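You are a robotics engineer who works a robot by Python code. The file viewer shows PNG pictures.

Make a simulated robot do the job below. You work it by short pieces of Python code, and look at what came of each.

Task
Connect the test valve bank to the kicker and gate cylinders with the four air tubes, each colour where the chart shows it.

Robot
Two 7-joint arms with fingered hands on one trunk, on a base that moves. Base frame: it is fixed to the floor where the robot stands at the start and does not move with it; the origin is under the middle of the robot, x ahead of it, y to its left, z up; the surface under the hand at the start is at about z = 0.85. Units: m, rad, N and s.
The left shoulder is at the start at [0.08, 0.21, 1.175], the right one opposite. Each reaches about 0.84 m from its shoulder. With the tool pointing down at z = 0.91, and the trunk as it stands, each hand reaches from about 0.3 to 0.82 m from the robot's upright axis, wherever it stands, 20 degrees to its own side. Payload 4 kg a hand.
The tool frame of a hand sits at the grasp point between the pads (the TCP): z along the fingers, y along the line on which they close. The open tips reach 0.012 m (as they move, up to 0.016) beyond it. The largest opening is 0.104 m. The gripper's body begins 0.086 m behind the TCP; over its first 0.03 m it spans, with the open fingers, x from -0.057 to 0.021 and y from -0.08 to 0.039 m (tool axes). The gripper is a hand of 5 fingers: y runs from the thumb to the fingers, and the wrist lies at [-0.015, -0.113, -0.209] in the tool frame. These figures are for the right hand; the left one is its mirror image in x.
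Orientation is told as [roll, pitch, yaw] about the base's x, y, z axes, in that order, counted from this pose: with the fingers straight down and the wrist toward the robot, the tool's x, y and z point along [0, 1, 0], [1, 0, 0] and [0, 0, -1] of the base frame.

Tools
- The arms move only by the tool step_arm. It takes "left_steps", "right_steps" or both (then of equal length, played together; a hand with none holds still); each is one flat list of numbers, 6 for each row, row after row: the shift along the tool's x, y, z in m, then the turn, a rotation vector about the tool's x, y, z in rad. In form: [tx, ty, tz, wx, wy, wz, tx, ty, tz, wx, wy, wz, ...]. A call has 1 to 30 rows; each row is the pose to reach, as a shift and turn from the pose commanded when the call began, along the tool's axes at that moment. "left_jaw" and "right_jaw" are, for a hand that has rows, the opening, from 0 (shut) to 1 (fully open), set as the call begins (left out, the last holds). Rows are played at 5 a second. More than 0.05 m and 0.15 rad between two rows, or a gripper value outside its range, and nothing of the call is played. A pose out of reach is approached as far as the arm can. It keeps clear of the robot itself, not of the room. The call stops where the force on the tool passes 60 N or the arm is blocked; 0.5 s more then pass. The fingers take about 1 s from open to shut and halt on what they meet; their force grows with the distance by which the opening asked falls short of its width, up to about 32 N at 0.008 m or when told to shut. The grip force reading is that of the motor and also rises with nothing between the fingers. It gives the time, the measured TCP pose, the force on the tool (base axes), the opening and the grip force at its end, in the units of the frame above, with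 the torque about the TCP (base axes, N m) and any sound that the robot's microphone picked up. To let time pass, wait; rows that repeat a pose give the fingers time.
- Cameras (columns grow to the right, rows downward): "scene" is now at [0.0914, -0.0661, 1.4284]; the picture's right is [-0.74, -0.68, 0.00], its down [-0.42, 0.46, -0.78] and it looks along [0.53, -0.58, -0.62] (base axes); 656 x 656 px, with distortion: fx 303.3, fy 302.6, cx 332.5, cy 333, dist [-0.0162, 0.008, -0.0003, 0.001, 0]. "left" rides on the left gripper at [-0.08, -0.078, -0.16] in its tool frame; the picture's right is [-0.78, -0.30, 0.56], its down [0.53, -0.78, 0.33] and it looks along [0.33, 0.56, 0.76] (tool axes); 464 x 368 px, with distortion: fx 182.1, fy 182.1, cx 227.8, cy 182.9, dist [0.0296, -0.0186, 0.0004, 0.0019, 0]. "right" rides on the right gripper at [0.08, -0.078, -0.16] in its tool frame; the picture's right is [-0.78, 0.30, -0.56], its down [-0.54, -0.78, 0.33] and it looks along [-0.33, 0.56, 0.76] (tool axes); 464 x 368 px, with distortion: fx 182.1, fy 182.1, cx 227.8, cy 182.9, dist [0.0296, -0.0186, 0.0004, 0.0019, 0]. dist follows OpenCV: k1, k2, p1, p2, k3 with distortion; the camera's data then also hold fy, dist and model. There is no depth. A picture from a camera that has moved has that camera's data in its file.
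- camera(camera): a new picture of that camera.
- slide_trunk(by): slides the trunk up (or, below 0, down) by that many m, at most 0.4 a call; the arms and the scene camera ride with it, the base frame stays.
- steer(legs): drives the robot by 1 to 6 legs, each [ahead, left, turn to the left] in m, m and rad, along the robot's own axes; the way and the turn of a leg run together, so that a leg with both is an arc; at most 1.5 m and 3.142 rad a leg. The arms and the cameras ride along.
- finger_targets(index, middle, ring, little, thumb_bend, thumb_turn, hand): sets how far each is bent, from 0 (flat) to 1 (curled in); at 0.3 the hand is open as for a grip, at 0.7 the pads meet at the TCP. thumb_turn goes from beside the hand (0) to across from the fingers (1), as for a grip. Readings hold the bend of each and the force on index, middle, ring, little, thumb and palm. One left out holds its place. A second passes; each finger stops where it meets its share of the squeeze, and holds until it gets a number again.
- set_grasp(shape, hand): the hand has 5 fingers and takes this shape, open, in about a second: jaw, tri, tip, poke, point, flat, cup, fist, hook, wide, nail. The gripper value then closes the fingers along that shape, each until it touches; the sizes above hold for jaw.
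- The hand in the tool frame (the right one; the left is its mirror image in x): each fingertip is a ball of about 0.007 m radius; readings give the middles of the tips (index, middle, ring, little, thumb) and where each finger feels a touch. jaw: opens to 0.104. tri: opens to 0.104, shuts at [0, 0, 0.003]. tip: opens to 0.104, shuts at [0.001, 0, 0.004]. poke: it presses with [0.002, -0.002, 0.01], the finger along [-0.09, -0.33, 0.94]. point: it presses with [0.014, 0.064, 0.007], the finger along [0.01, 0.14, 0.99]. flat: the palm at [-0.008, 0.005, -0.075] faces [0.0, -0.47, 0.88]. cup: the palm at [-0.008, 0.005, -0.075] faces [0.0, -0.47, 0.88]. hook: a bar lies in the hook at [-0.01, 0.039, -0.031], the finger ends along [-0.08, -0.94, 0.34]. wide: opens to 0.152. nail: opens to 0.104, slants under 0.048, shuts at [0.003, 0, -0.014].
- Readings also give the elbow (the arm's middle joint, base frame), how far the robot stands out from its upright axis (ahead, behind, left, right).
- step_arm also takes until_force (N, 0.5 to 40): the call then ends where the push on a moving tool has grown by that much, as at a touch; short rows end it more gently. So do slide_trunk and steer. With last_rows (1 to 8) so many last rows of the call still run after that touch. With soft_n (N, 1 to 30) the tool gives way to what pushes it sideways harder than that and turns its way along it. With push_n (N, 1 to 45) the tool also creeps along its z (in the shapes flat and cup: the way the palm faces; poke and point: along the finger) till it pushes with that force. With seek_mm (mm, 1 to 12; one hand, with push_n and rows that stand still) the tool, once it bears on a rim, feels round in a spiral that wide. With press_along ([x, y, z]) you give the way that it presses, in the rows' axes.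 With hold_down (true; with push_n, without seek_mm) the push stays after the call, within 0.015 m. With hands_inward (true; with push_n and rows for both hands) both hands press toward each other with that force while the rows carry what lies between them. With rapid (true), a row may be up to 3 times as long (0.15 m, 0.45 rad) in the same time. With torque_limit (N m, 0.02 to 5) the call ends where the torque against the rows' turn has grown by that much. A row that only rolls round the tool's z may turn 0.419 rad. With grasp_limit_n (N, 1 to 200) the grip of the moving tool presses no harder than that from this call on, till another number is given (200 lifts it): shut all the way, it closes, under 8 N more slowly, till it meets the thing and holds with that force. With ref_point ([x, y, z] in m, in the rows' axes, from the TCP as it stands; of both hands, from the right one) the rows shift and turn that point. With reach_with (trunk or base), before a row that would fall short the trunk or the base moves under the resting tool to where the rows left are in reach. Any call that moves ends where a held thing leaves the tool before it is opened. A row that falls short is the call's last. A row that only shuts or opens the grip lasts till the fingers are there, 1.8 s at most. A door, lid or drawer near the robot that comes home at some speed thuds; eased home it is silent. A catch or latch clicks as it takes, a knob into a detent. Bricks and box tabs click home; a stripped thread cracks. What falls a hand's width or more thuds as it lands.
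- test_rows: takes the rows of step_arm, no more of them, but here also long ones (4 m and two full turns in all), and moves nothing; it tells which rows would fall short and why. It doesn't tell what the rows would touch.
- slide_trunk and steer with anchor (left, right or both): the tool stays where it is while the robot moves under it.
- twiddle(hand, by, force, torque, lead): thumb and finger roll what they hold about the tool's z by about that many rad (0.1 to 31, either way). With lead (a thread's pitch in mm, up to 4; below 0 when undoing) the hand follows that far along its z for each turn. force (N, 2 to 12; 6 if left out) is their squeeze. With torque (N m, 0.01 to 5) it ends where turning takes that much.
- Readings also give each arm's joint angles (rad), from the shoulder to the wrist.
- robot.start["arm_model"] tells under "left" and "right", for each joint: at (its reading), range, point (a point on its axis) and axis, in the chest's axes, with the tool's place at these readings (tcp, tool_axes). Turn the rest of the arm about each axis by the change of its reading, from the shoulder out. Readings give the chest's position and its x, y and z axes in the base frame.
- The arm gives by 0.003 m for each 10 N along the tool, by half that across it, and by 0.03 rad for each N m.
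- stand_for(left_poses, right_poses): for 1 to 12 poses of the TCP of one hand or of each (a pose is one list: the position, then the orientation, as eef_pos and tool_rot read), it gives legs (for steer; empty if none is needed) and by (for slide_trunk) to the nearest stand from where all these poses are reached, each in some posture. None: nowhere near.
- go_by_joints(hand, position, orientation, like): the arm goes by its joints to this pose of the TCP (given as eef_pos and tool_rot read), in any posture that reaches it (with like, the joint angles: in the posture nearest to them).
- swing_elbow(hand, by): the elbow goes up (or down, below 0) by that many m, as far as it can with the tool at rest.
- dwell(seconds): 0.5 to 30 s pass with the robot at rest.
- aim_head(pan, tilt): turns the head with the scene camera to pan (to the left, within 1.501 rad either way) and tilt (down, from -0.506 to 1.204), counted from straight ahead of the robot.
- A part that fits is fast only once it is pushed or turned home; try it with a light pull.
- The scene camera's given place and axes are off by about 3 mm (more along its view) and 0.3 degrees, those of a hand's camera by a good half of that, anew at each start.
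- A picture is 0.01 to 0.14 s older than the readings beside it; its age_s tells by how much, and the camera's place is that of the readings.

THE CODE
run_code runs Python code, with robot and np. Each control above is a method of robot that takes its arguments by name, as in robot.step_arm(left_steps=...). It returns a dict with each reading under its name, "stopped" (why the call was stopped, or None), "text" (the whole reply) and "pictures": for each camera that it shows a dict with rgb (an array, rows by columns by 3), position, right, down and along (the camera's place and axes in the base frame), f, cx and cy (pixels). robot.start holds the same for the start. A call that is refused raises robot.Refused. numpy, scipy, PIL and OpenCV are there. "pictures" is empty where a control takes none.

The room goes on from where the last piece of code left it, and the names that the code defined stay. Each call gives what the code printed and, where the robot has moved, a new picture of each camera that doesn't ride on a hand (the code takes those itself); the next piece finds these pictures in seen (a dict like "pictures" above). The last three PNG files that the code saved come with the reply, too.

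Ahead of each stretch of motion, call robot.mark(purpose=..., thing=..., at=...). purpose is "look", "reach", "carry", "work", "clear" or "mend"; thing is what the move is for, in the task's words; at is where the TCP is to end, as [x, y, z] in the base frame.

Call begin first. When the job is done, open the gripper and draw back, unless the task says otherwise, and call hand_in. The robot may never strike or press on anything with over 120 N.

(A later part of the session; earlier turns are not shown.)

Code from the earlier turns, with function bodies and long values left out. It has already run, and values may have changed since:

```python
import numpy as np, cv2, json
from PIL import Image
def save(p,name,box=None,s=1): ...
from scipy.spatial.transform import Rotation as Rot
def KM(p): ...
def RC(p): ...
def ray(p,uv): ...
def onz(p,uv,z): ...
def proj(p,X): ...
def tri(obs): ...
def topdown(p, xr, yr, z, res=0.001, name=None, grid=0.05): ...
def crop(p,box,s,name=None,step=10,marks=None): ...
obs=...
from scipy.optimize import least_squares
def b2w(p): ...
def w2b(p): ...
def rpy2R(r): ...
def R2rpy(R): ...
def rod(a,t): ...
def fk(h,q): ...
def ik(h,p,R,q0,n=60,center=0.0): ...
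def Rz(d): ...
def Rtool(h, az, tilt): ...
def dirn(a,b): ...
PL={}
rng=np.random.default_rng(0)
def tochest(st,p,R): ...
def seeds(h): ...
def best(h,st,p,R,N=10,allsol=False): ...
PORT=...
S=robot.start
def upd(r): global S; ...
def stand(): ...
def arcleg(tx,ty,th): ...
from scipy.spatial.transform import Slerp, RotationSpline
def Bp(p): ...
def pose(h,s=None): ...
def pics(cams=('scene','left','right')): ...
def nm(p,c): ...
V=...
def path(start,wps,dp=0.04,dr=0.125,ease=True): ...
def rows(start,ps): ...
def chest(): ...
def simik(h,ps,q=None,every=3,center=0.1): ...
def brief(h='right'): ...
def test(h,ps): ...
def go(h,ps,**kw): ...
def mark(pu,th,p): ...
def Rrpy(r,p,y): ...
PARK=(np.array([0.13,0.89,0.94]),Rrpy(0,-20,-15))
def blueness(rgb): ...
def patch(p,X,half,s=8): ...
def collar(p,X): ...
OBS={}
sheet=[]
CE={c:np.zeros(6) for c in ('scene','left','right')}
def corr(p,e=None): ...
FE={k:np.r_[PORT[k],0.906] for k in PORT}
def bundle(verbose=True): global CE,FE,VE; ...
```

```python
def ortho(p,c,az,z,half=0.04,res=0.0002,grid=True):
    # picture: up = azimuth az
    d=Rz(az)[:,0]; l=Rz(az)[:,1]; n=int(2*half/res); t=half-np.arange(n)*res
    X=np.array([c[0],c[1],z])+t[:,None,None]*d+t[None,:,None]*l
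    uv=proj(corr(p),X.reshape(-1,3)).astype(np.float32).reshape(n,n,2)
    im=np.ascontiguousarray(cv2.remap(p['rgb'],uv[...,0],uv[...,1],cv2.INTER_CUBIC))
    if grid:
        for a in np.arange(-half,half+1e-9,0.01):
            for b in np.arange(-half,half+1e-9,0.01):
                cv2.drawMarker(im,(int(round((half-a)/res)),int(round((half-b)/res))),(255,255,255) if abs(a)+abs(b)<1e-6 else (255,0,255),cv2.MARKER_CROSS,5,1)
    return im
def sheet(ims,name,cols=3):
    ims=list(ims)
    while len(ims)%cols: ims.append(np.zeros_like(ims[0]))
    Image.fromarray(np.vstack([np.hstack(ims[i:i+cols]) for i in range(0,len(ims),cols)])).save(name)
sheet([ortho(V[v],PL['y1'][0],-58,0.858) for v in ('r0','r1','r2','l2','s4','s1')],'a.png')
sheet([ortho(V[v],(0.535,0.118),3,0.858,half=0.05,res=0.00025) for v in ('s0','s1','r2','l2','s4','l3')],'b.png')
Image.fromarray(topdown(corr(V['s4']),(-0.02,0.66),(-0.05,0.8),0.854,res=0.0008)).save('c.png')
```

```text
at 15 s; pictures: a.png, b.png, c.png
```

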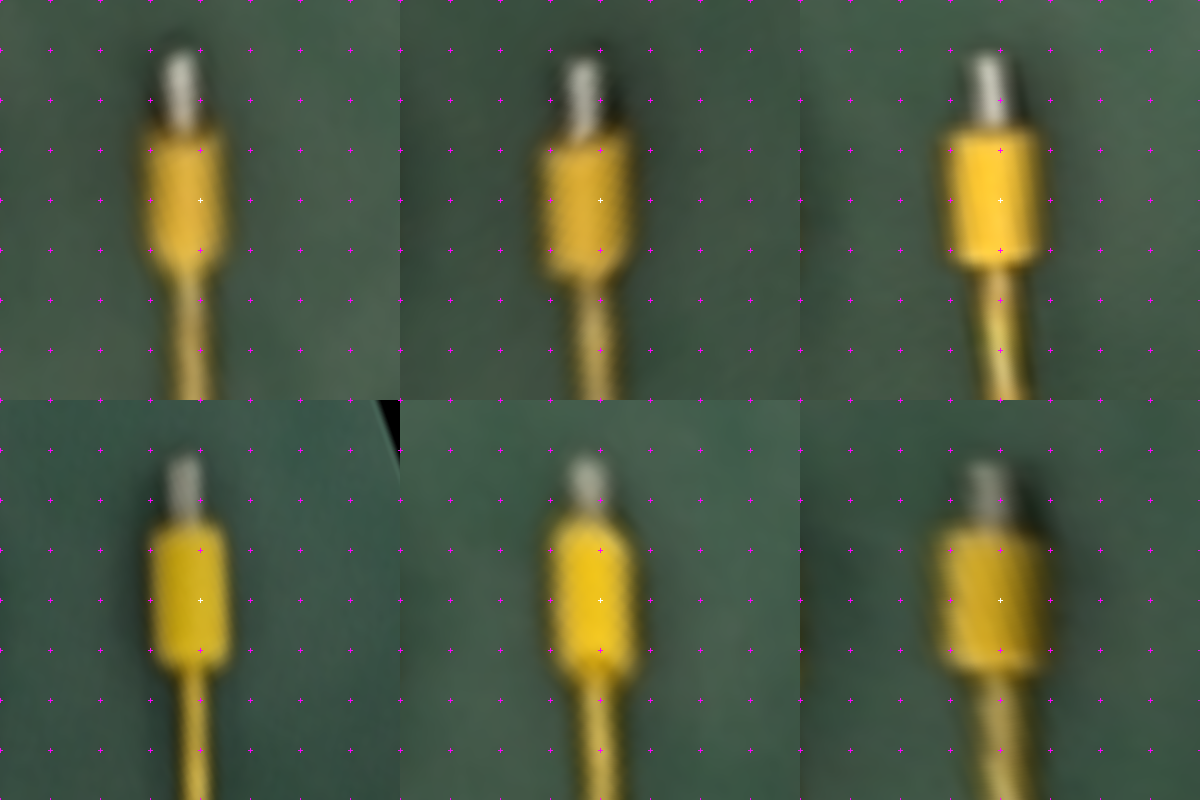

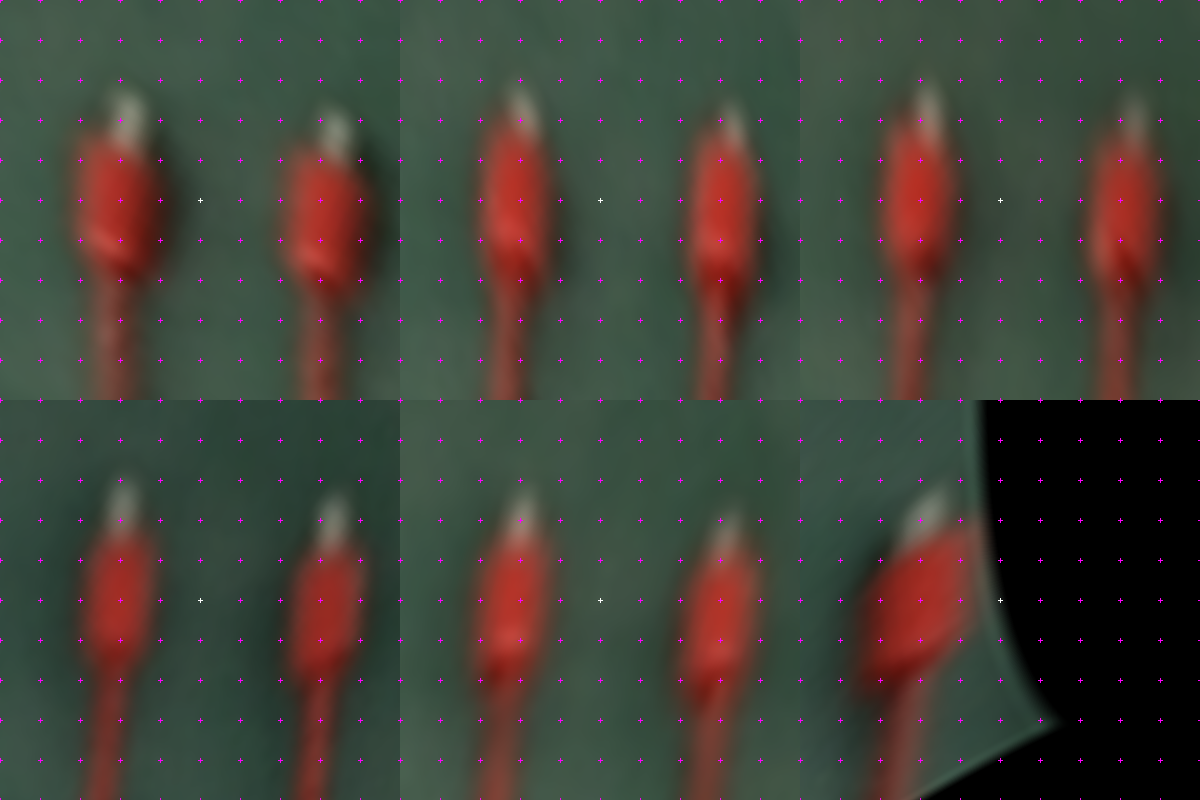

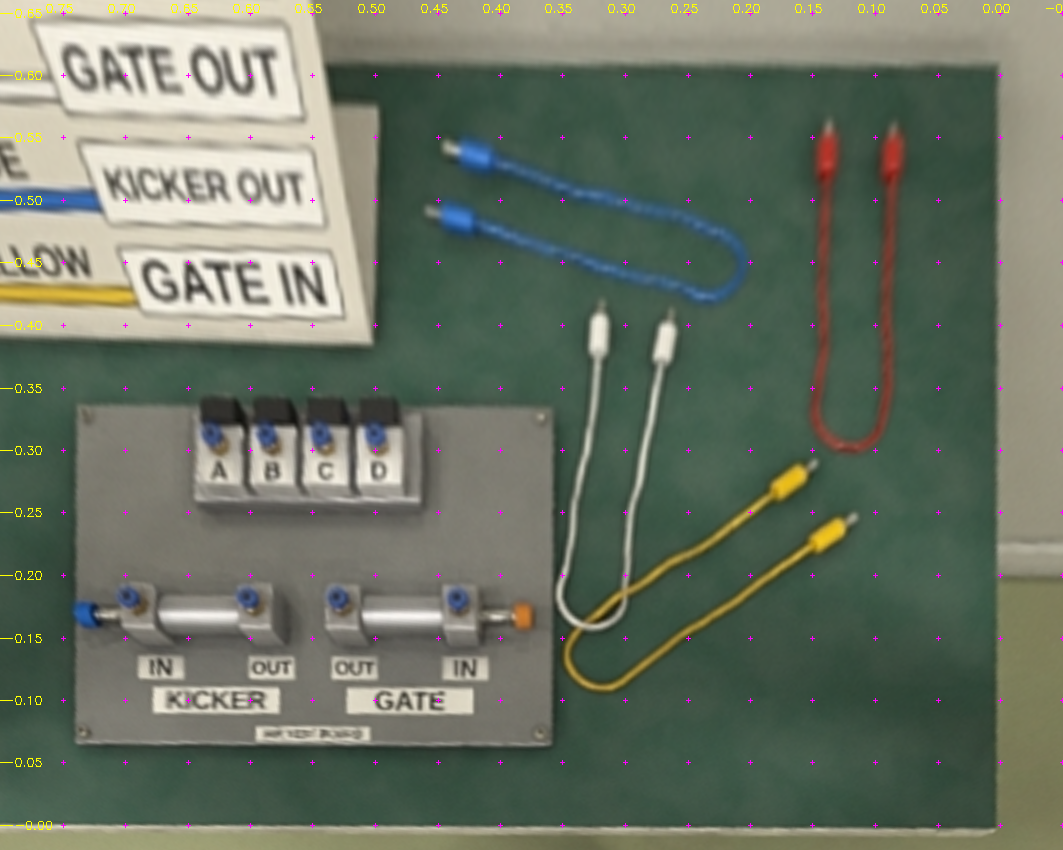

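```python
mark('reach','red air tube',(0.5335,0.138,0.86))
r=upd(robot.set_grasp(shape='tip',hand='right')); brief(); print(S['right_bend'],S['right_fingertips'])
V['s5'],V['r5']=pics(('scene','right')); save(V['r5'],'a.png',s=2)
```

```text
right t 15.9 pos [ 0.1353 -0.1187  1.1796] z-axis [-0.002  0.001 -1.   ] F [ 0.6 -0.5 -1. ] T [-0.01  0.02 -0.02] w 0.1032 g 0.1 ff [0.0, 0.1, 0.0, 0.0, 0.1, 0.1] q [1.468, 1.236, -0.48, 1.756, 1.295, -2.012, -0.07] elb [-0.12 -0.13  1.12]
[0.31, 0.92, 0.93, 0.93, 0.3, 0.97] [[0.0007, 0.0583, 0.0034], [-0.0088, -0.0026, -0.0452], [-0.0247, -0.0068, -0.0522], [-0.0369, -0.0095, -0.0563], [0.0001, -0.0584, 0.0015]]
at 16 s; pictures: scene, a.png
```

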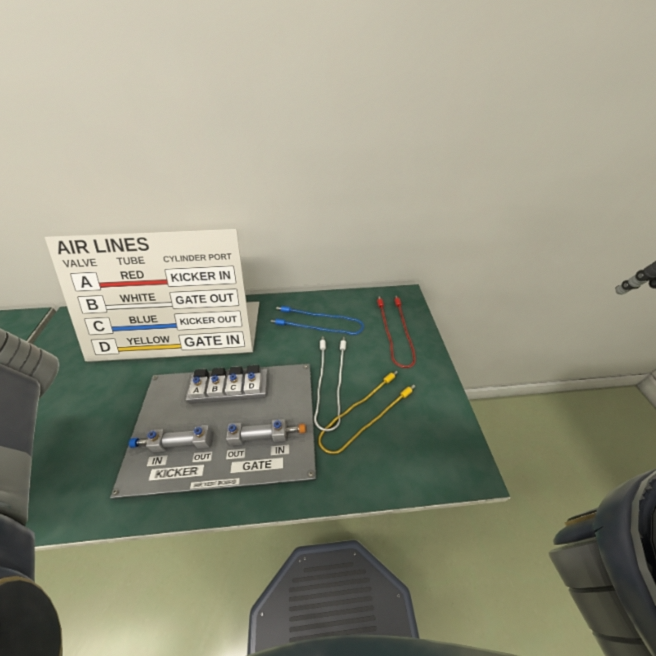

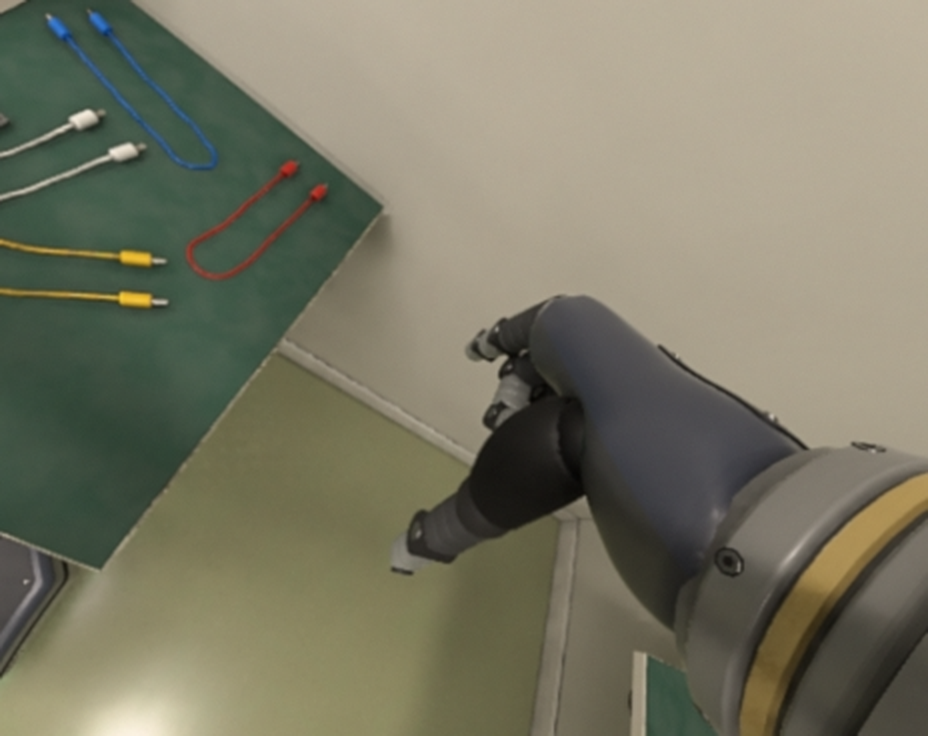

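```python
TILT=48
TIPC=np.array([0.0005,0,0.006])
def gpose(h,c,az,tilt=TILT,back=0.0,up=0.0,tipc=None):
    R=Rtool(h,az,tilt); t=TIPC if tipc is None else tipc
    return np.array(c,float)-R@t-back*R[:,2]+[0,0,up],R
def ipose(h,port,phi,dz=0.0,tilt=TILT):
    R=Rtool(h,phi+180,-(90-tilt)); c=np.r_[FE[port][:2],0.9055+0.013+dz]
    return c-R@TIPC,R
c1=(0.5335,0.138,0.857)
pre=gpose('right',c1,0,back=0.025,up=0.025)
mid=(np.array([0.37,0.04,1.03]),Rtool('right',-35,32)); mid=(mid[0],Slerp([0,1],Rot.from_matrix([pose('right')[1],pre[1]]))(0.65).as_matrix())
ps=path(pose('right'),[mid,pre]); print(len(ps))
g=gpose('right',c1,0)
q=simik('right',ps+[g]); test('right',ps+[g])
ps2=path(g,[gpose('right',c1,0,up=0.05),(np.array([0.42,0.33,1.03]),Rtool('right',-30,0)),ipose('right','A',120,0.08),ipose('right','A',120,0.0)])
print(len(ps2)); q=simik('right',ps2,q)
for k in PORT:
    for phi in (90,120):
        b=best('right',stand(),*ipose('right',k,phi),N=6); print(k,phi,None if b is None else (round(b[0],2),b[1].round(1)))
```

```text
16
0 err 0.0000 mg 0.16 [ 1.56  1.28 -0.65  1.77  1.39 -1.84 -0.07] elb [-0.14 -0.14  1.14] wr [ 0.03 -0.13  1.38]
3 err 0.0000 mg 0.40 [ 1.47  1.18 -0.83  1.84  1.33 -1.56 -0.3 ] elb [-0.12 -0.13  1.11] wr [ 0.08 -0.09  1.33]
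6 err 0.0000 mg 0.55 [ 1.31  1.05 -0.97  1.78  1.22 -1.32 -0.63] elb [-0.09 -0.11  1.08] wr [ 0.15 -0.06  1.26]
9 err 0.0000 mg 0.74 [ 1.13  0.97 -1.05  1.57  1.23 -1.09 -1.06] elb [-0.05 -0.08  1.06] wr [ 0.22 -0.03  1.19]
12 err 0.0000 mg 1.01 [ 0.86  0.95 -1.06  1.21  1.39 -0.9  -1.61] elb [ 0.01 -0.05  1.05] wr [ 0.3  -0.    1.12]
15 err 0.0000 mg 0.68 [ 0.53  0.98 -0.89  0.72  1.59 -0.88 -2.22] elb [0.07 0.01 1.06] wr [0.37 0.02 1.05]
16 err 0.0000 mg 0.37 [ 0.37  1.02 -0.75  0.4   1.67 -0.87 -2.47] elb [0.09 0.04 1.07] wr [0.38 0.02 1.01]
every row is in reach
right fingertips at the last pose, as now bent (base frame): [[0.414, -0.681, 0.859], [0.369, -0.631, 0.899], [0.363, -0.634, 0.916], [0.36, -0.637, 0.927], [0.306, -0.635, 0.861]]
21
0 err 0.0000 mg 0.45 [ 0.4   1.02 -0.74  0.49  1.6  -0.89 -2.38] elb [0.09 0.03 1.07] wr [0.38 0.02 1.03]
3 err 0.0000 mg 0.70 [ 0.45  1.14 -0.87  0.73  1.41 -1.   -1.69] elb [0.1  0.01 1.1 ] wr [0.39 0.06 1.14]
6 err 0.0000 mg 0.84 [ 0.37  1.24 -0.95  0.9   1.3  -1.16 -0.99] elb [0.12 0.03 1.13] wr [0.38 0.14 1.21]
9 err 0.0000 mg 0.73 [ 0.21  1.3  -0.96  0.93  1.29 -1.28 -0.48] elb [0.14 0.07 1.14] wr [0.37 0.23 1.24]
12 err 0.0000 mg 0.82 [ 0.1   1.22 -0.97  1.05  1.24 -1.19 -0.04] elb [0.14 0.1  1.12] wr [0.33 0.31 1.22]
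15 err 0.0000 mg 0.97 [-0.07  1.14 -0.98  1.09  1.15 -1.04  0.36] elb [0.13 0.14 1.1 ] wr [0.29 0.39 1.19]
18 err 0.0000 mg 1.04 [-0.15  1.   -0.96  1.08  1.07 -0.84  0.62] elb [0.11 0.16 1.06] wr [0.26 0.42 1.13]
20 err 0.0000 mg 0.94 [-0.18  0.91 -0.97  0.98  1.1  -0.72  0.5 ] elb [0.09 0.17 1.04] wr [0.26 0.42 1.07]
GI 90 None
GI 120 (np.float64(0.75), array([ 0.8,  0.4, -1.4,  1.8,  0.9, -1. ,  0.4]))
GO 90 (np.float64(0.66), array([ 1.1, -0.5, -1.6,  1.8, -0.2, -1. ,  0.6]))
GO 120 (np.float64(0.89), array([ 0.3,  0.5, -1.2,  1.7,  0.8, -0.9,  0.7]))
KO 90 (np.float64(0.04), array([-0.5,  1.8, -2.5,  1.6,  0.4, -0.9, -3. ]))
KO 120 (np.float64(1.05), array([ 0.1,  0.8, -1.3,  1.5,  0.7, -0.8,  1. ]))
KI 90 (np.float64(0.94), array([-0.6,  0.7, -0.8,  1.3, -0.2, -1.1,  1.8]))
KI 120 (np.float64(1.19), array([-0.4,  0.7, -0.8,  1.2,  0.6, -0.8,  0.9]))
D 90 (np.float64(1.0), array([-0.9,  0.4,  0.4,  1.6,  0.1, -1. ,  0.7]))
D 120 (np.float64(1.2), array([ 0.3,  0.8, -1.2,  1.3,  1.2, -0.8,  0.4]))
C 90 (np.float64(1.09), array([ 0.1,  0.6, -1.1,  1.5,  0.2, -0.9,  1.4]))
C 120 (np.float64(0.71), array([-0.9,  0.7,  0.8,  1.2,  0.3, -1.3, -0.2]))
B 90 (np.float64(1.12), array([-0.1,  0.7, -1. ,  1.4,  0.2, -0.9,  1.5]))
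B 120 (np.float64(1.06), array([-0. ,  0.9, -1.1,  1.1,  1.2, -0.7,  0.5]))
A 90 (np.float64(1.18), array([-0.1,  0.9, -1.3,  1.2,  0.3, -0.8,  1.8]))
A 120 (np.float64(0.94), array([-0.3,  0.8, -0.7,  1. ,  1. , -0.8,  0.4]))
at 16 s; pictures: scene
```

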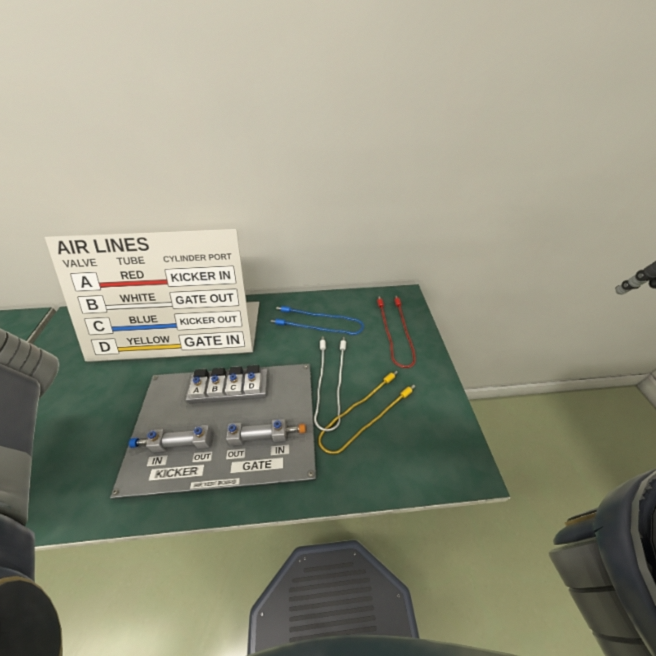

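```python
mark('reach','red air tube',g[0])
go('right',ps,right_jaw=0.32); print(S['right_bend'],S['right_fingertips'])
V['s6'],V['r6']=pics(('scene','right'))
PR,PLN,SR,SL=0.007,0.026,0.003,0.016
def plugpts(c,d,n=24):
    d=np.array(d,float)/np.linalg.norm(d); a=np.cross(d,[0.3,0.5,0.81]); a/=np.linalg.norm(a); b=np.cross(d,a)
    t=np.linspace(0,2*np.pi,n,endpoint=False); ring=np.cos(t)[:,None]*a+np.sin(t)[:,None]*b; c=np.array(c,float)
    return np.vstack([c-d*PLN/2+PR*ring,c+d*PLN/2+PR*ring]),np.vstack([c+d*PLN/2+SR*ring,c+d*(PLN/2+SL)+SR*ring])
def view(p,X,half_m=0.035,plugs=(),ports=(),pts=(),size=480,balls=()):
    p=corr(p); X=np.array(X,float); uv=proj(p,X)[0]
    half=max(np.linalg.norm(proj(p,X+half_m*np.array(p[k]))[0]-uv) for k in ('right','down')); s=size/(2*half)
    M=np.array([[1/s,0,uv[0]-half],[0,1/s,uv[1]-half]])
    im=cv2.warpAffine(p['rgb'],M,(size,size),flags=cv2.INTER_CUBIC|cv2.WARP_INVERSE_MAP)
    T=lambda Q:((proj(p,Q)-(uv-half))*s)
    def poly(Q,col): cv2.polylines(im,[(cv2.convexHull(T(Q).astype(np.float32))*8).astype(np.int32)],True,col,1,cv2.LINE_AA,3)
    for c,d in plugs:
        a,b=plugpts(c,d); poly(a,(0,255,255)); poly(b,(0,255,255))
    t=np.linspace(0,2*np.pi,24)
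    for k in ports:
        for rr in (0.0035,0.007): poly(np.r_[FE[k][:2],ZP[k]]+rr*np.stack([np.cos(t),np.sin(t),0*t],1),(255,255,0))
    for b in balls:
        sp=rng.normal(size=(300,3)); sp/=np.linalg.norm(sp,axis=1)[:,None]; poly(b+0.007*sp,(0,255,0))
    for q in pts: cv2.drawMarker(im,tuple(int(round(x)) for x in T(q)[0]),(255,0,255),cv2.MARKER_CROSS,9,1)
    cv2.putText(im,'%s o=(%.1f,%.1f) s=%.2f'%(p['cam'],uv[0]-half,uv[1]-half,s),(3,12),0,0.42,(255,255,255),1)
    return im
ZP={k:FE[k][2]+0.002 for k in PORT}
def tips(h='right',s=None):
    s=s or S; p,R=pose(h,s); f=np.array(s[h+'_fingertips']); return [p+R@f[0],p+R@f[4]]
def dv(az,el=0): return np.array([np.cos(np.radians(az))*np.cos(np.radians(el)),np.sin(np.radians(az))*np.cos(np.radians(el)),np.sin(np.radians(el))])
pp=[(c1,dv(0)),((0.531,0.0855,0.857),dv(0))]
sheet([view(V[v],np.array(c1)+[0,0,0.01],0.05,plugs=pp,balls=tips(),size=600) for v in ('r6','s6')],'b.png',2); save(V['r6'],'a.png',s=2)
```

```text
right t 20.2 pos [0.5095 0.1383 0.9034] z-axis [ 0.745  0.001 -0.667] F [0.3 0.1 0.4] T [ 0.    0.   -0.03] w 0.0345 g 0.0 ff [0.0, 0.1, 0.0, 0.0, 0.0, 0.1] q [0.538, 0.962, -0.852, 0.768, 1.524, -0.895, -2.185] elb [0.06 0.01 1.05]
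[0.57, 0.93, 0.95, 0.96, 0.57, 1.0] [[0.0008, 0.0231, 0.0036], [-0.0093, -0.004, -0.0464], [-0.0248, -0.0079, -0.0548], [-0.0352, -0.0074, -0.0612], [-0.0001, -0.0242, 0.0032]]
at 20 s; pictures: scene, b.png, a.png
```

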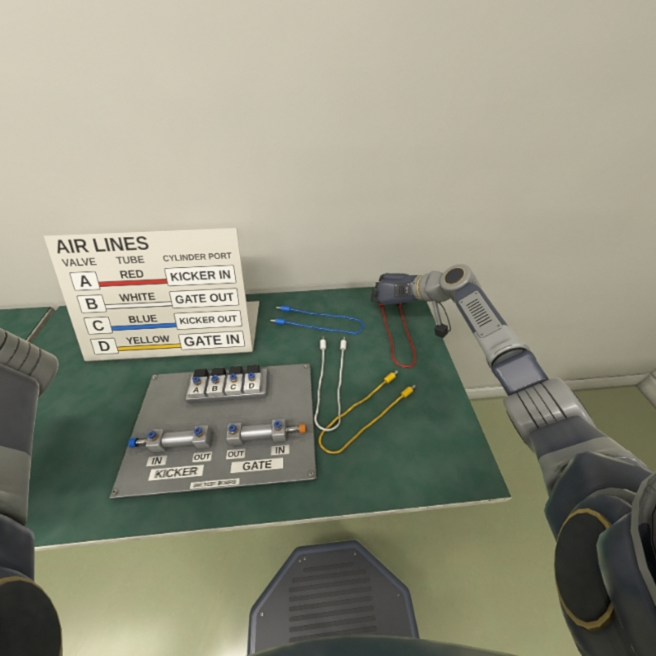

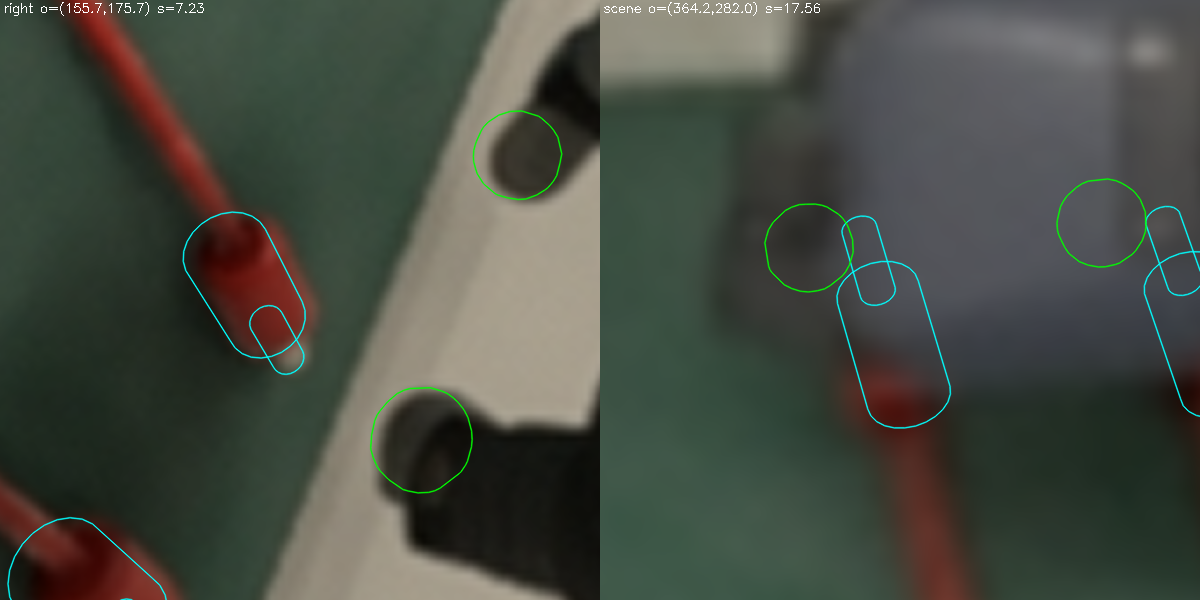

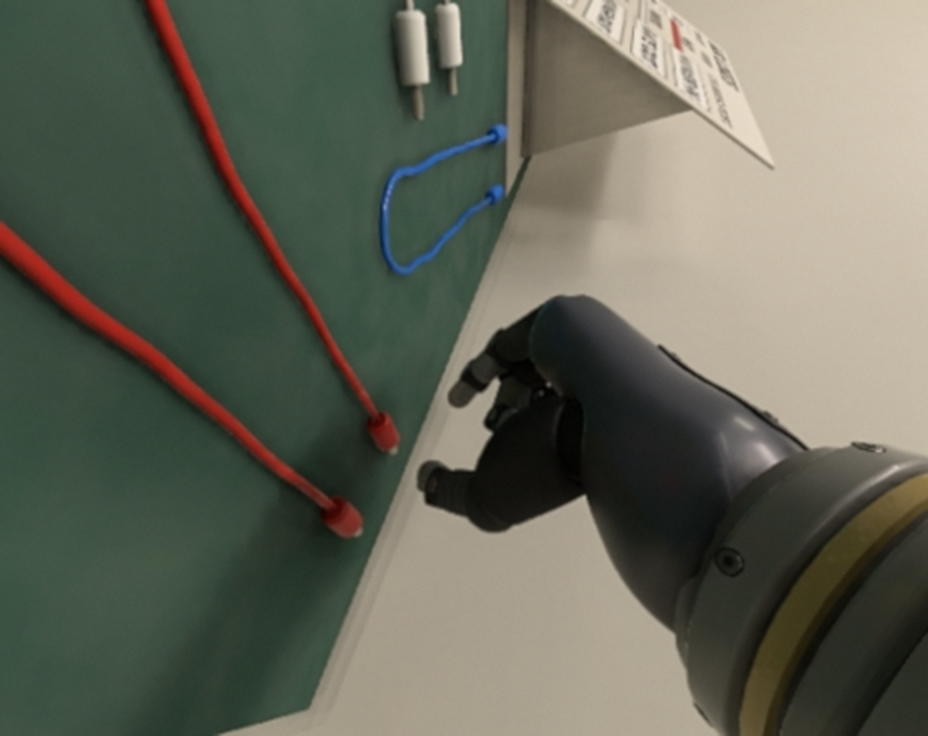

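```python
TIPC=np.array([0.0004,-0.0003,0.0035])
def lin(a,b,n):
    sl=Slerp([0,1],Rot.from_matrix([a[1],b[1]]))
    return [(a[0]+(b[0]-a[0])*t,sl(t).as_matrix()) for t in np.arange(1,n+1)/n]
def dz(a,z): return (a[0]+[0,0,z],a[1])
g=gpose('right',c1,0)
ps=lin(pose('right'),dz(g,0.012),3)+lin(dz(g,0.012),dz(g,0.004),2)+lin(dz(g,0.004),dz(g,-0.004),8)
go('right',ps,until_force=2.5); print(tips(),S['right_fingertips'])
V['s7'],V['r7']=pics(('scene','right'))
sheet([view(V[v],np.array(c1)+[0,0,0.0],0.04,plugs=pp,balls=tips(),size=600) for v in ('r7',)]+[view(V['r7'],c1,0.04,size=600)],'b.png',2); save(V['r7'],'a.png',s=2)
```

```text
STOPPED: stopped in row 11 (right hand): the force on the tool changed by as much as was asked; the commanded pose now lies on the row's line, as far along as the tool got
right t 23.9 pos [0.5315 0.1374 0.8607] z-axis [ 0.744 -0.001 -0.668] F [-0.1  0.6 -0.3] T [-0.01 -0.    0.02] w 0.0309 g 0.1 ff [0.0, 0.1, 0.0, 0.0, 0.5, 0.0] q [0.387, 1.009, -0.738, 0.443, 1.635, -0.869, -2.449] elb [0.09 0.04 1.06]
[array([0.53450726, 0.16134023, 0.85715596]), array([0.53374138, 0.11224135, 0.85843814])] [[0.0006, 0.0239, 0.0046], [-0.0093, -0.004, -0.0464], [-0.0248, -0.0079, -0.0548], [-0.0352, -0.0074, -0.0612], [0.0002, -0.0252, 0.0032]]
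at 24 s; pictures: scene, b.png, a.png
```

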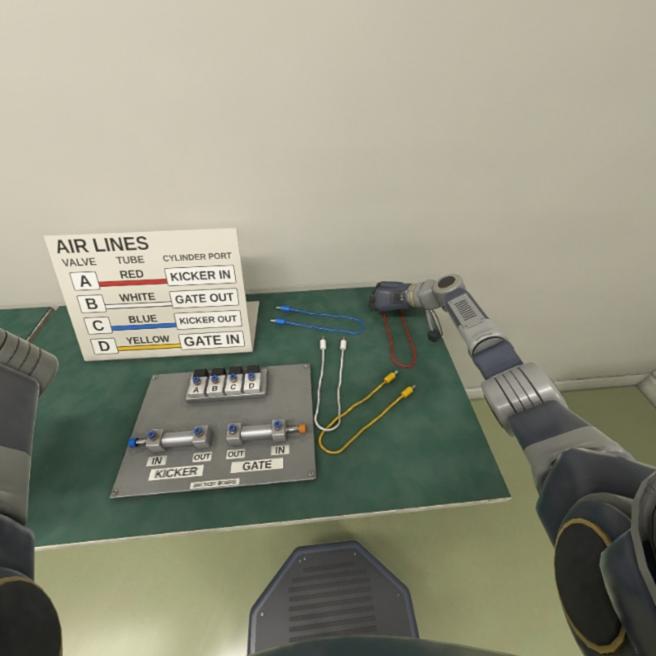

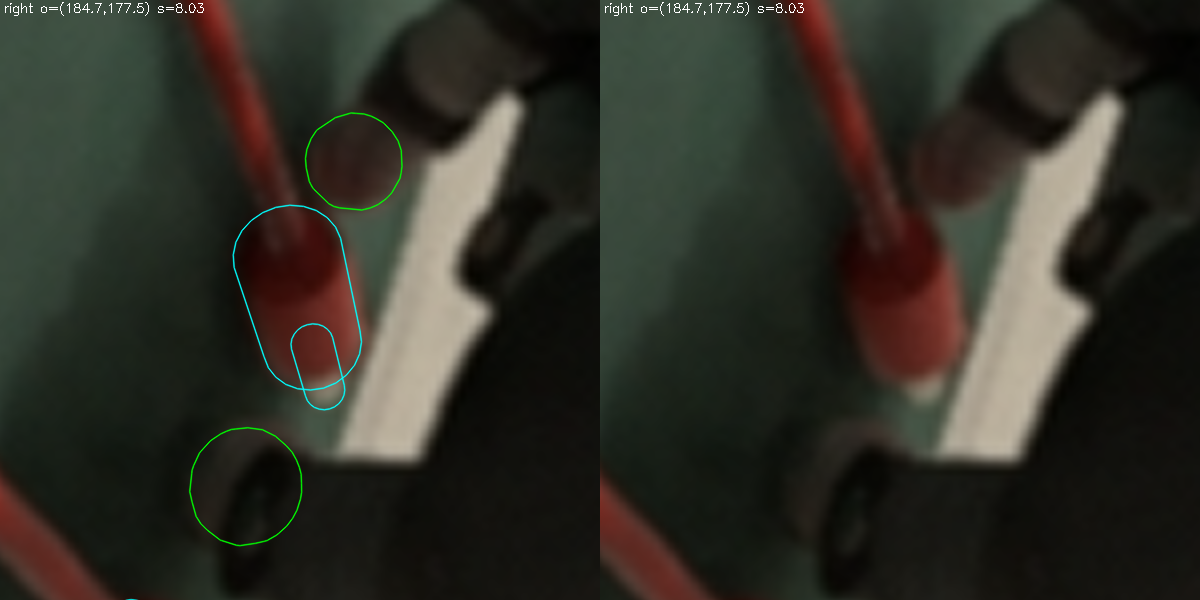

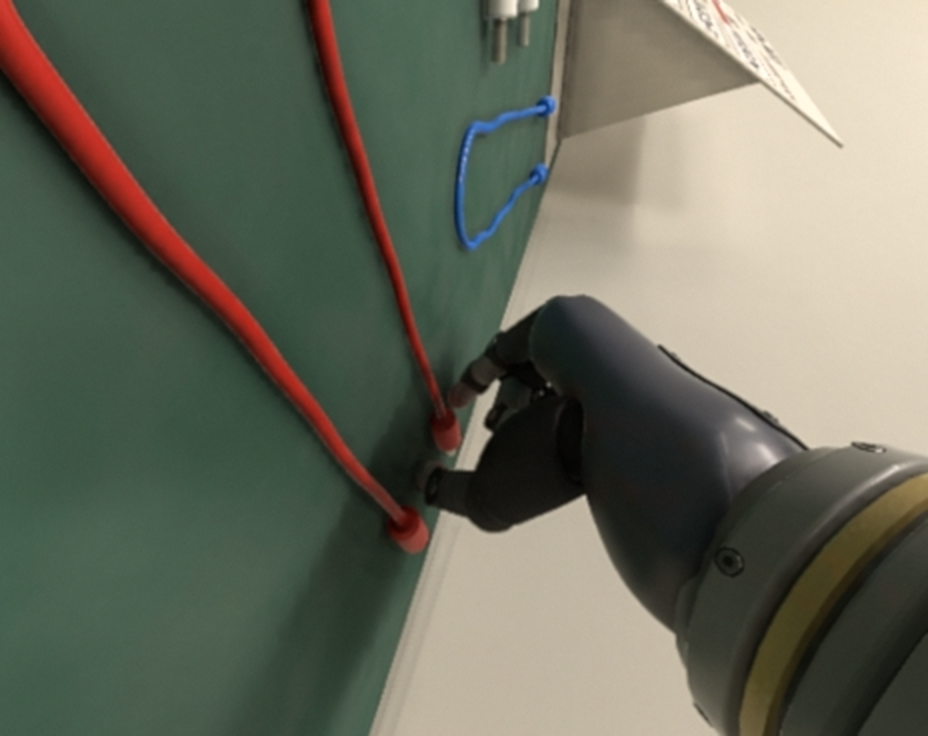

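```python
def hold(h,n=1,**kw):
    r=upd(robot.step_arm(**{h+'_steps':[0.0]*6*n},**kw)); brief(h); return r
hold('right',1,right_jaw=0.0,grasp_limit_n=20); print(tips(),S['right_fingertips'],S['right_bend'])
V['r8'],=pics(('right',))
sheet([view(V['r8'],np.array(c1),0.04,plugs=pp,balls=tips(),size=600),view(V['r8'],c1,0.04,size=600)],'b.png',2)
```

```text
right t 24.6 pos [0.5314 0.1379 0.8612] z-axis [ 0.745 -0.    -0.667] F [-0.1 -0.3  1.5] T [ 0.03  0.01 -0.01] w 0.0172 g 0.1 ff [1.3, 0.0, 0.0, 0.1, 0.0, 0.0] q [0.387, 1.007, -0.738, 0.443, 1.635, -0.869, -2.449] elb [0.09 0.04 1.06]
[array([0.53477309, 0.15315098, 0.85893442]), array([0.53449631, 0.11985018, 0.85894408])] [[-0.0006, 0.0153, 0.004], [-0.0093, -0.004, -0.0464], [-0.0248, -0.0079, -0.0548], [-0.0352, -0.0074, -0.0612], [-0.0003, -0.018, 0.0038]] [0.63, 0.93, 0.95, 0.96, 0.62, 1.0]
at 25 s; pictures: scene, b.png
```

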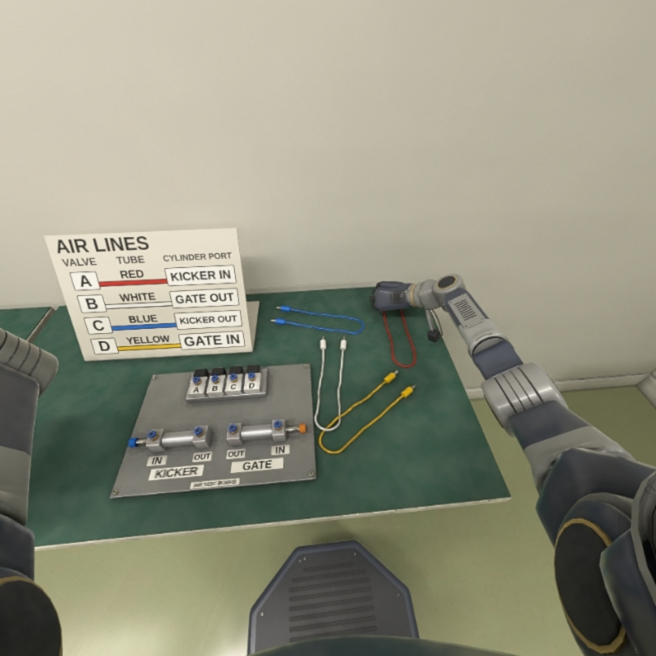

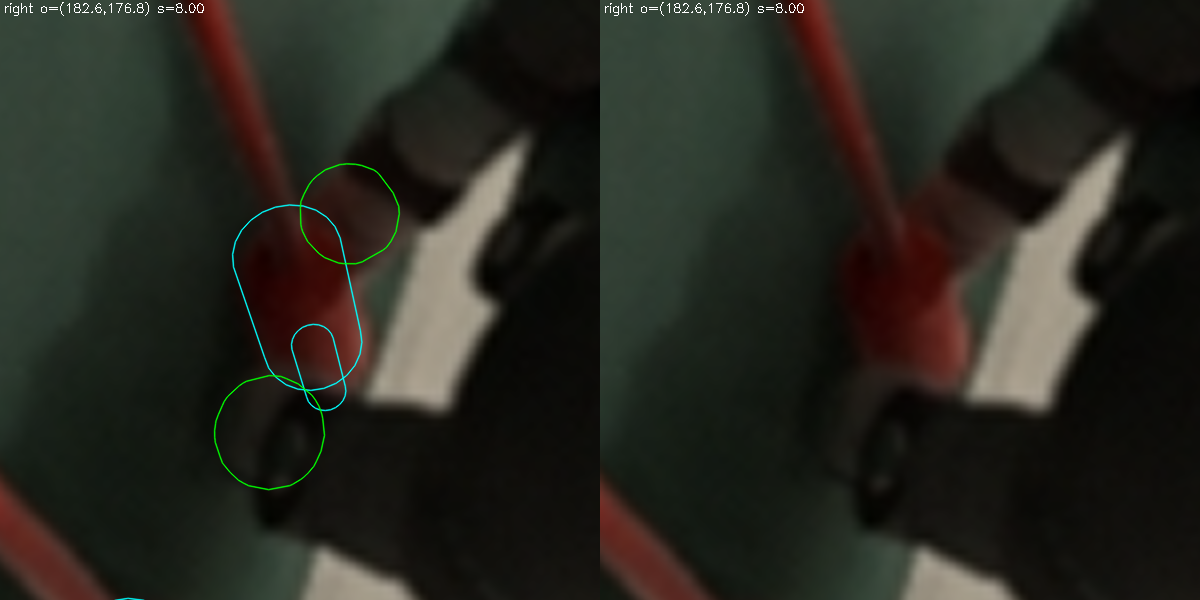

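```python
r=robot.camera(camera='right'); print(r.keys()); print(r['text'])
```

```text
dict_keys(['stopped', 'text', 'taken', 'pictures'])
taken
at 25 s; pictures: none, as the robot has not moved
```

```python
upd(robot.dwell(seconds=0.5)); brief(); print(tips(),S['right_fingertips'],S['right_bend']); print([ (k,v) for k,v in S.items() if 'touch' in k])
V['r8'],=pics(('right',))
sheet([view(V['r8'],np.array(c1),0.04,plugs=pp,balls=tips(),size=600),view(V['r8'],c1,0.04,size=600)],'b.png',2)
```

```text
right t 25.3 pos [0.5312 0.1379 0.8614] z-axis [ 0.745 -0.    -0.667] F [0.1 0.9 2. ] T [-0.   -0.02  0.01] w 0.0072 g 19.9 ff [16.0, 0.0, 0.1, 0.0, 14.2, 0.1] q [0.387, 1.009, -0.737, 0.443, 1.637, -0.869, -2.449] elb [0.09 0.04 1.06]
[array([0.53366401, 0.14575776, 0.85754839]), array([0.5332913 , 0.12406054, 0.85879406])] [[0.0012, 0.0079, 0.0044], [-0.0092, -0.0041, -0.0488], [-0.0253, -0.0077, -0.057], [-0.0363, -0.0087, -0.063], [0.0006, -0.0138, 0.0033]] [0.67, 0.94, 0.96, 0.98, 0.65, 1.0]
[('right_touch', [[0.0016, 0.0057, 0.0051], None, None, None, [0.0007, -0.0087, 0.0043]])]
at 25 s; pictures: scene, b.png
```

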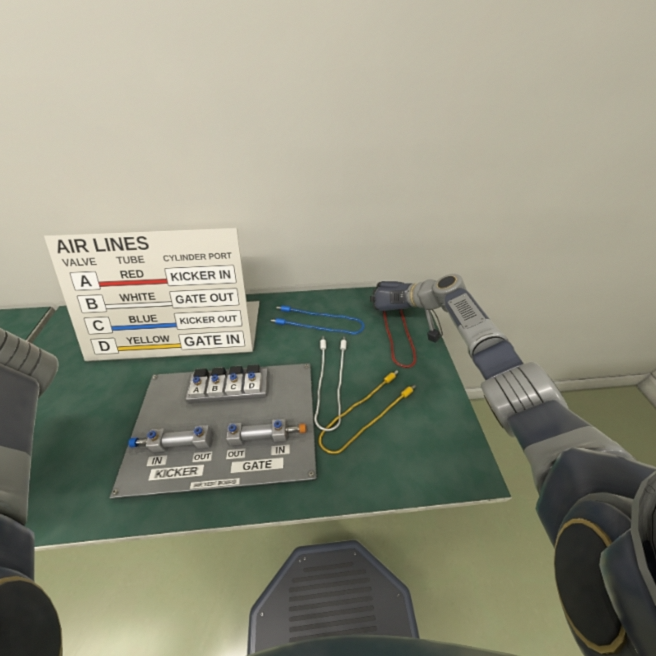

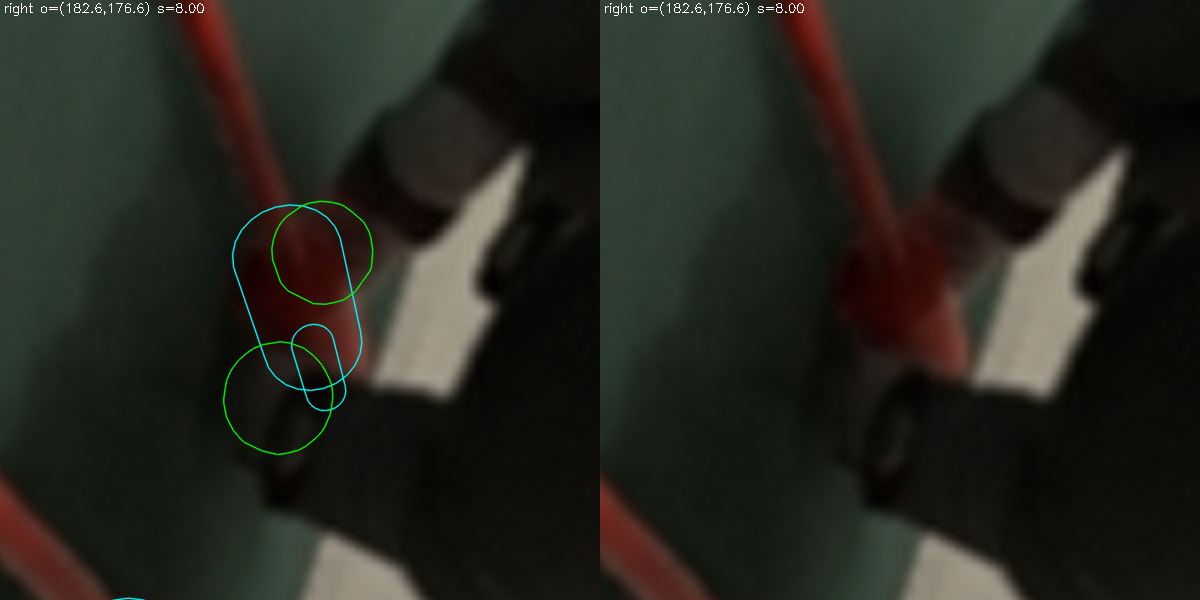

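```python
G1=pose('right')
mark('carry','red air tube',ipose('right','A',120,0.03)[0])
ps=path(pose('right'),[(G1[0]+[-0.005,0.003,0.04],G1[1]),(np.array([0.42,0.33,1.03]),Rtool('right',-30,0))])
go('right',ps); print(S.get('right_touch'))
V['s9'],V['l9'],V['r9']=pics()
save(V['r9'],'a.png',s=2); crop(V['s9'],(160,200,460,470),3.5,'b.png',step=20)
```

```text
right t 28.0 pos [0.4228 0.3281 1.0303] z-axis [-0.008  0.001 -1.   ] F [-0.4 -0.5 -0.6] T [-0.02 -0.06 -0.03] w 0.0055 g 8.8 ff [8.8, 0.1, 0.0, 0.0, 8.5, 0.1] q [0.223, 1.311, -0.965, 0.92, 1.293, -1.292, -0.51] elb [0.14 0.06 1.14]
[[0.0011, 0.004, 0.0049], None, None, None, [0.0012, -0.009, 0.0044]]
at 29 s; pictures: scene, a.png, b.png
```

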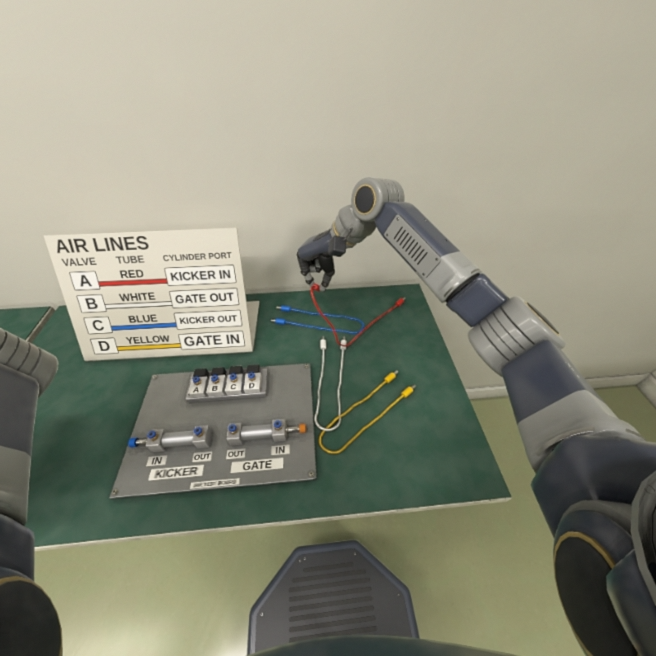

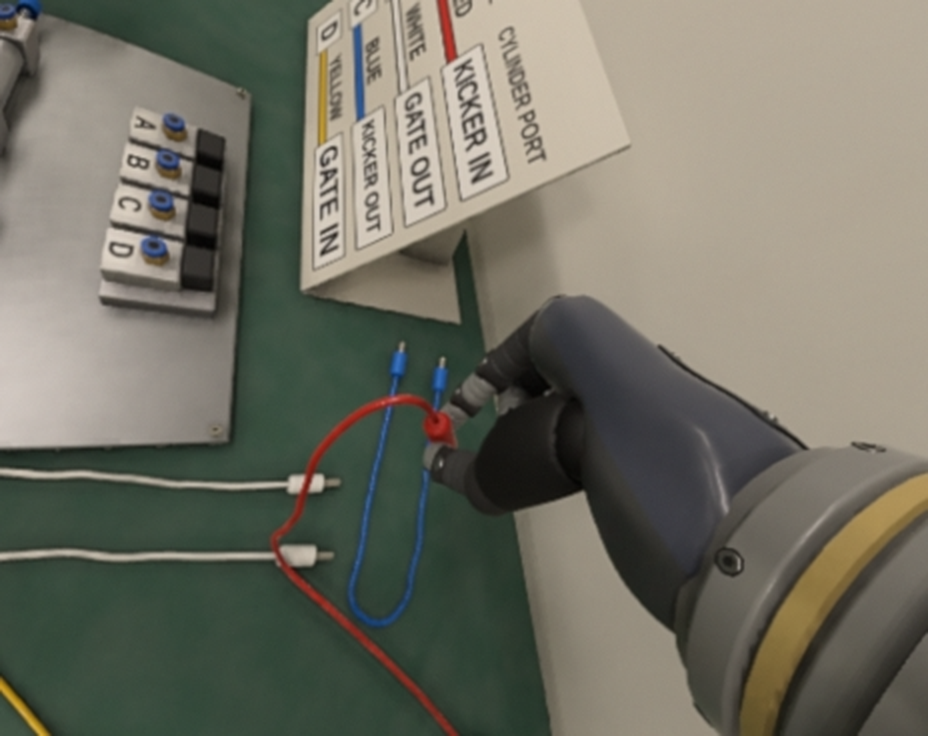

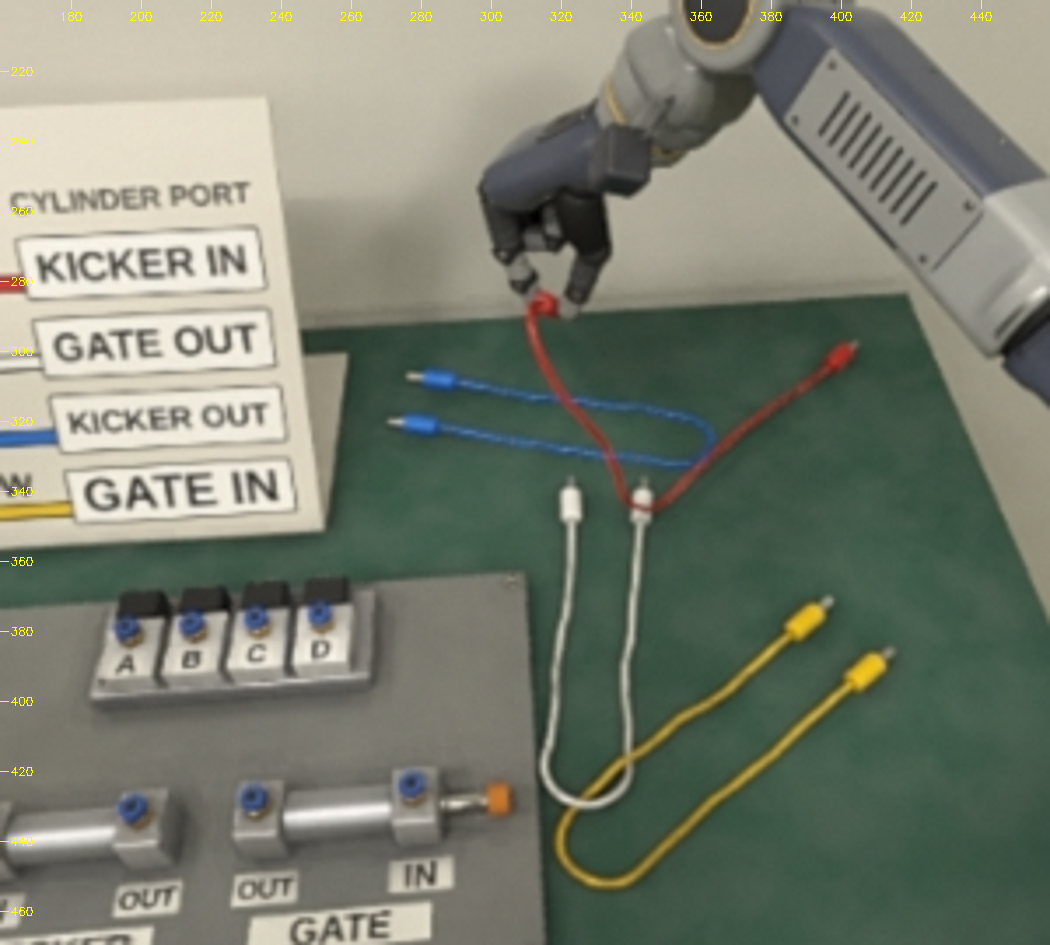

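```python
def sdir(h,a,b=0):
    sg=1 if h=='right' else -1; a=np.radians(a); b=np.radians(b)
    return np.array([-sg*np.cos(a)*np.cos(b),np.sin(b),np.sin(a)*np.cos(b)])
def held(h,ih,s=None):
    p,R=pose(h,s); return p+R@ih[0],R@ih[1]
IH=(np.array([0.001,-0.0025,0.0047]),sdir('right',48))
hp=held('right',IH)
sheet([view(V[v],hp[0],0.035,plugs=[hp],size=500) for v in ('r9','s9')]+[view(V[v],hp[0],0.035,size=500) for v in ('r9','s9')],'b.png',2)
print(S['right_fingertips'],S['right_bend'])
```

```text
[[0.0013, 0.0093, 0.0048], [-0.0092, -0.0021, -0.0594], [-0.0244, -0.004, -0.0646], [-0.0377, -0.0056, -0.0711], [0.0006, -0.0138, 0.0033]] [0.67, 1.0, 1.0, 1.0, 0.65, 1.0]
at 29 s; pictures: b.png
```

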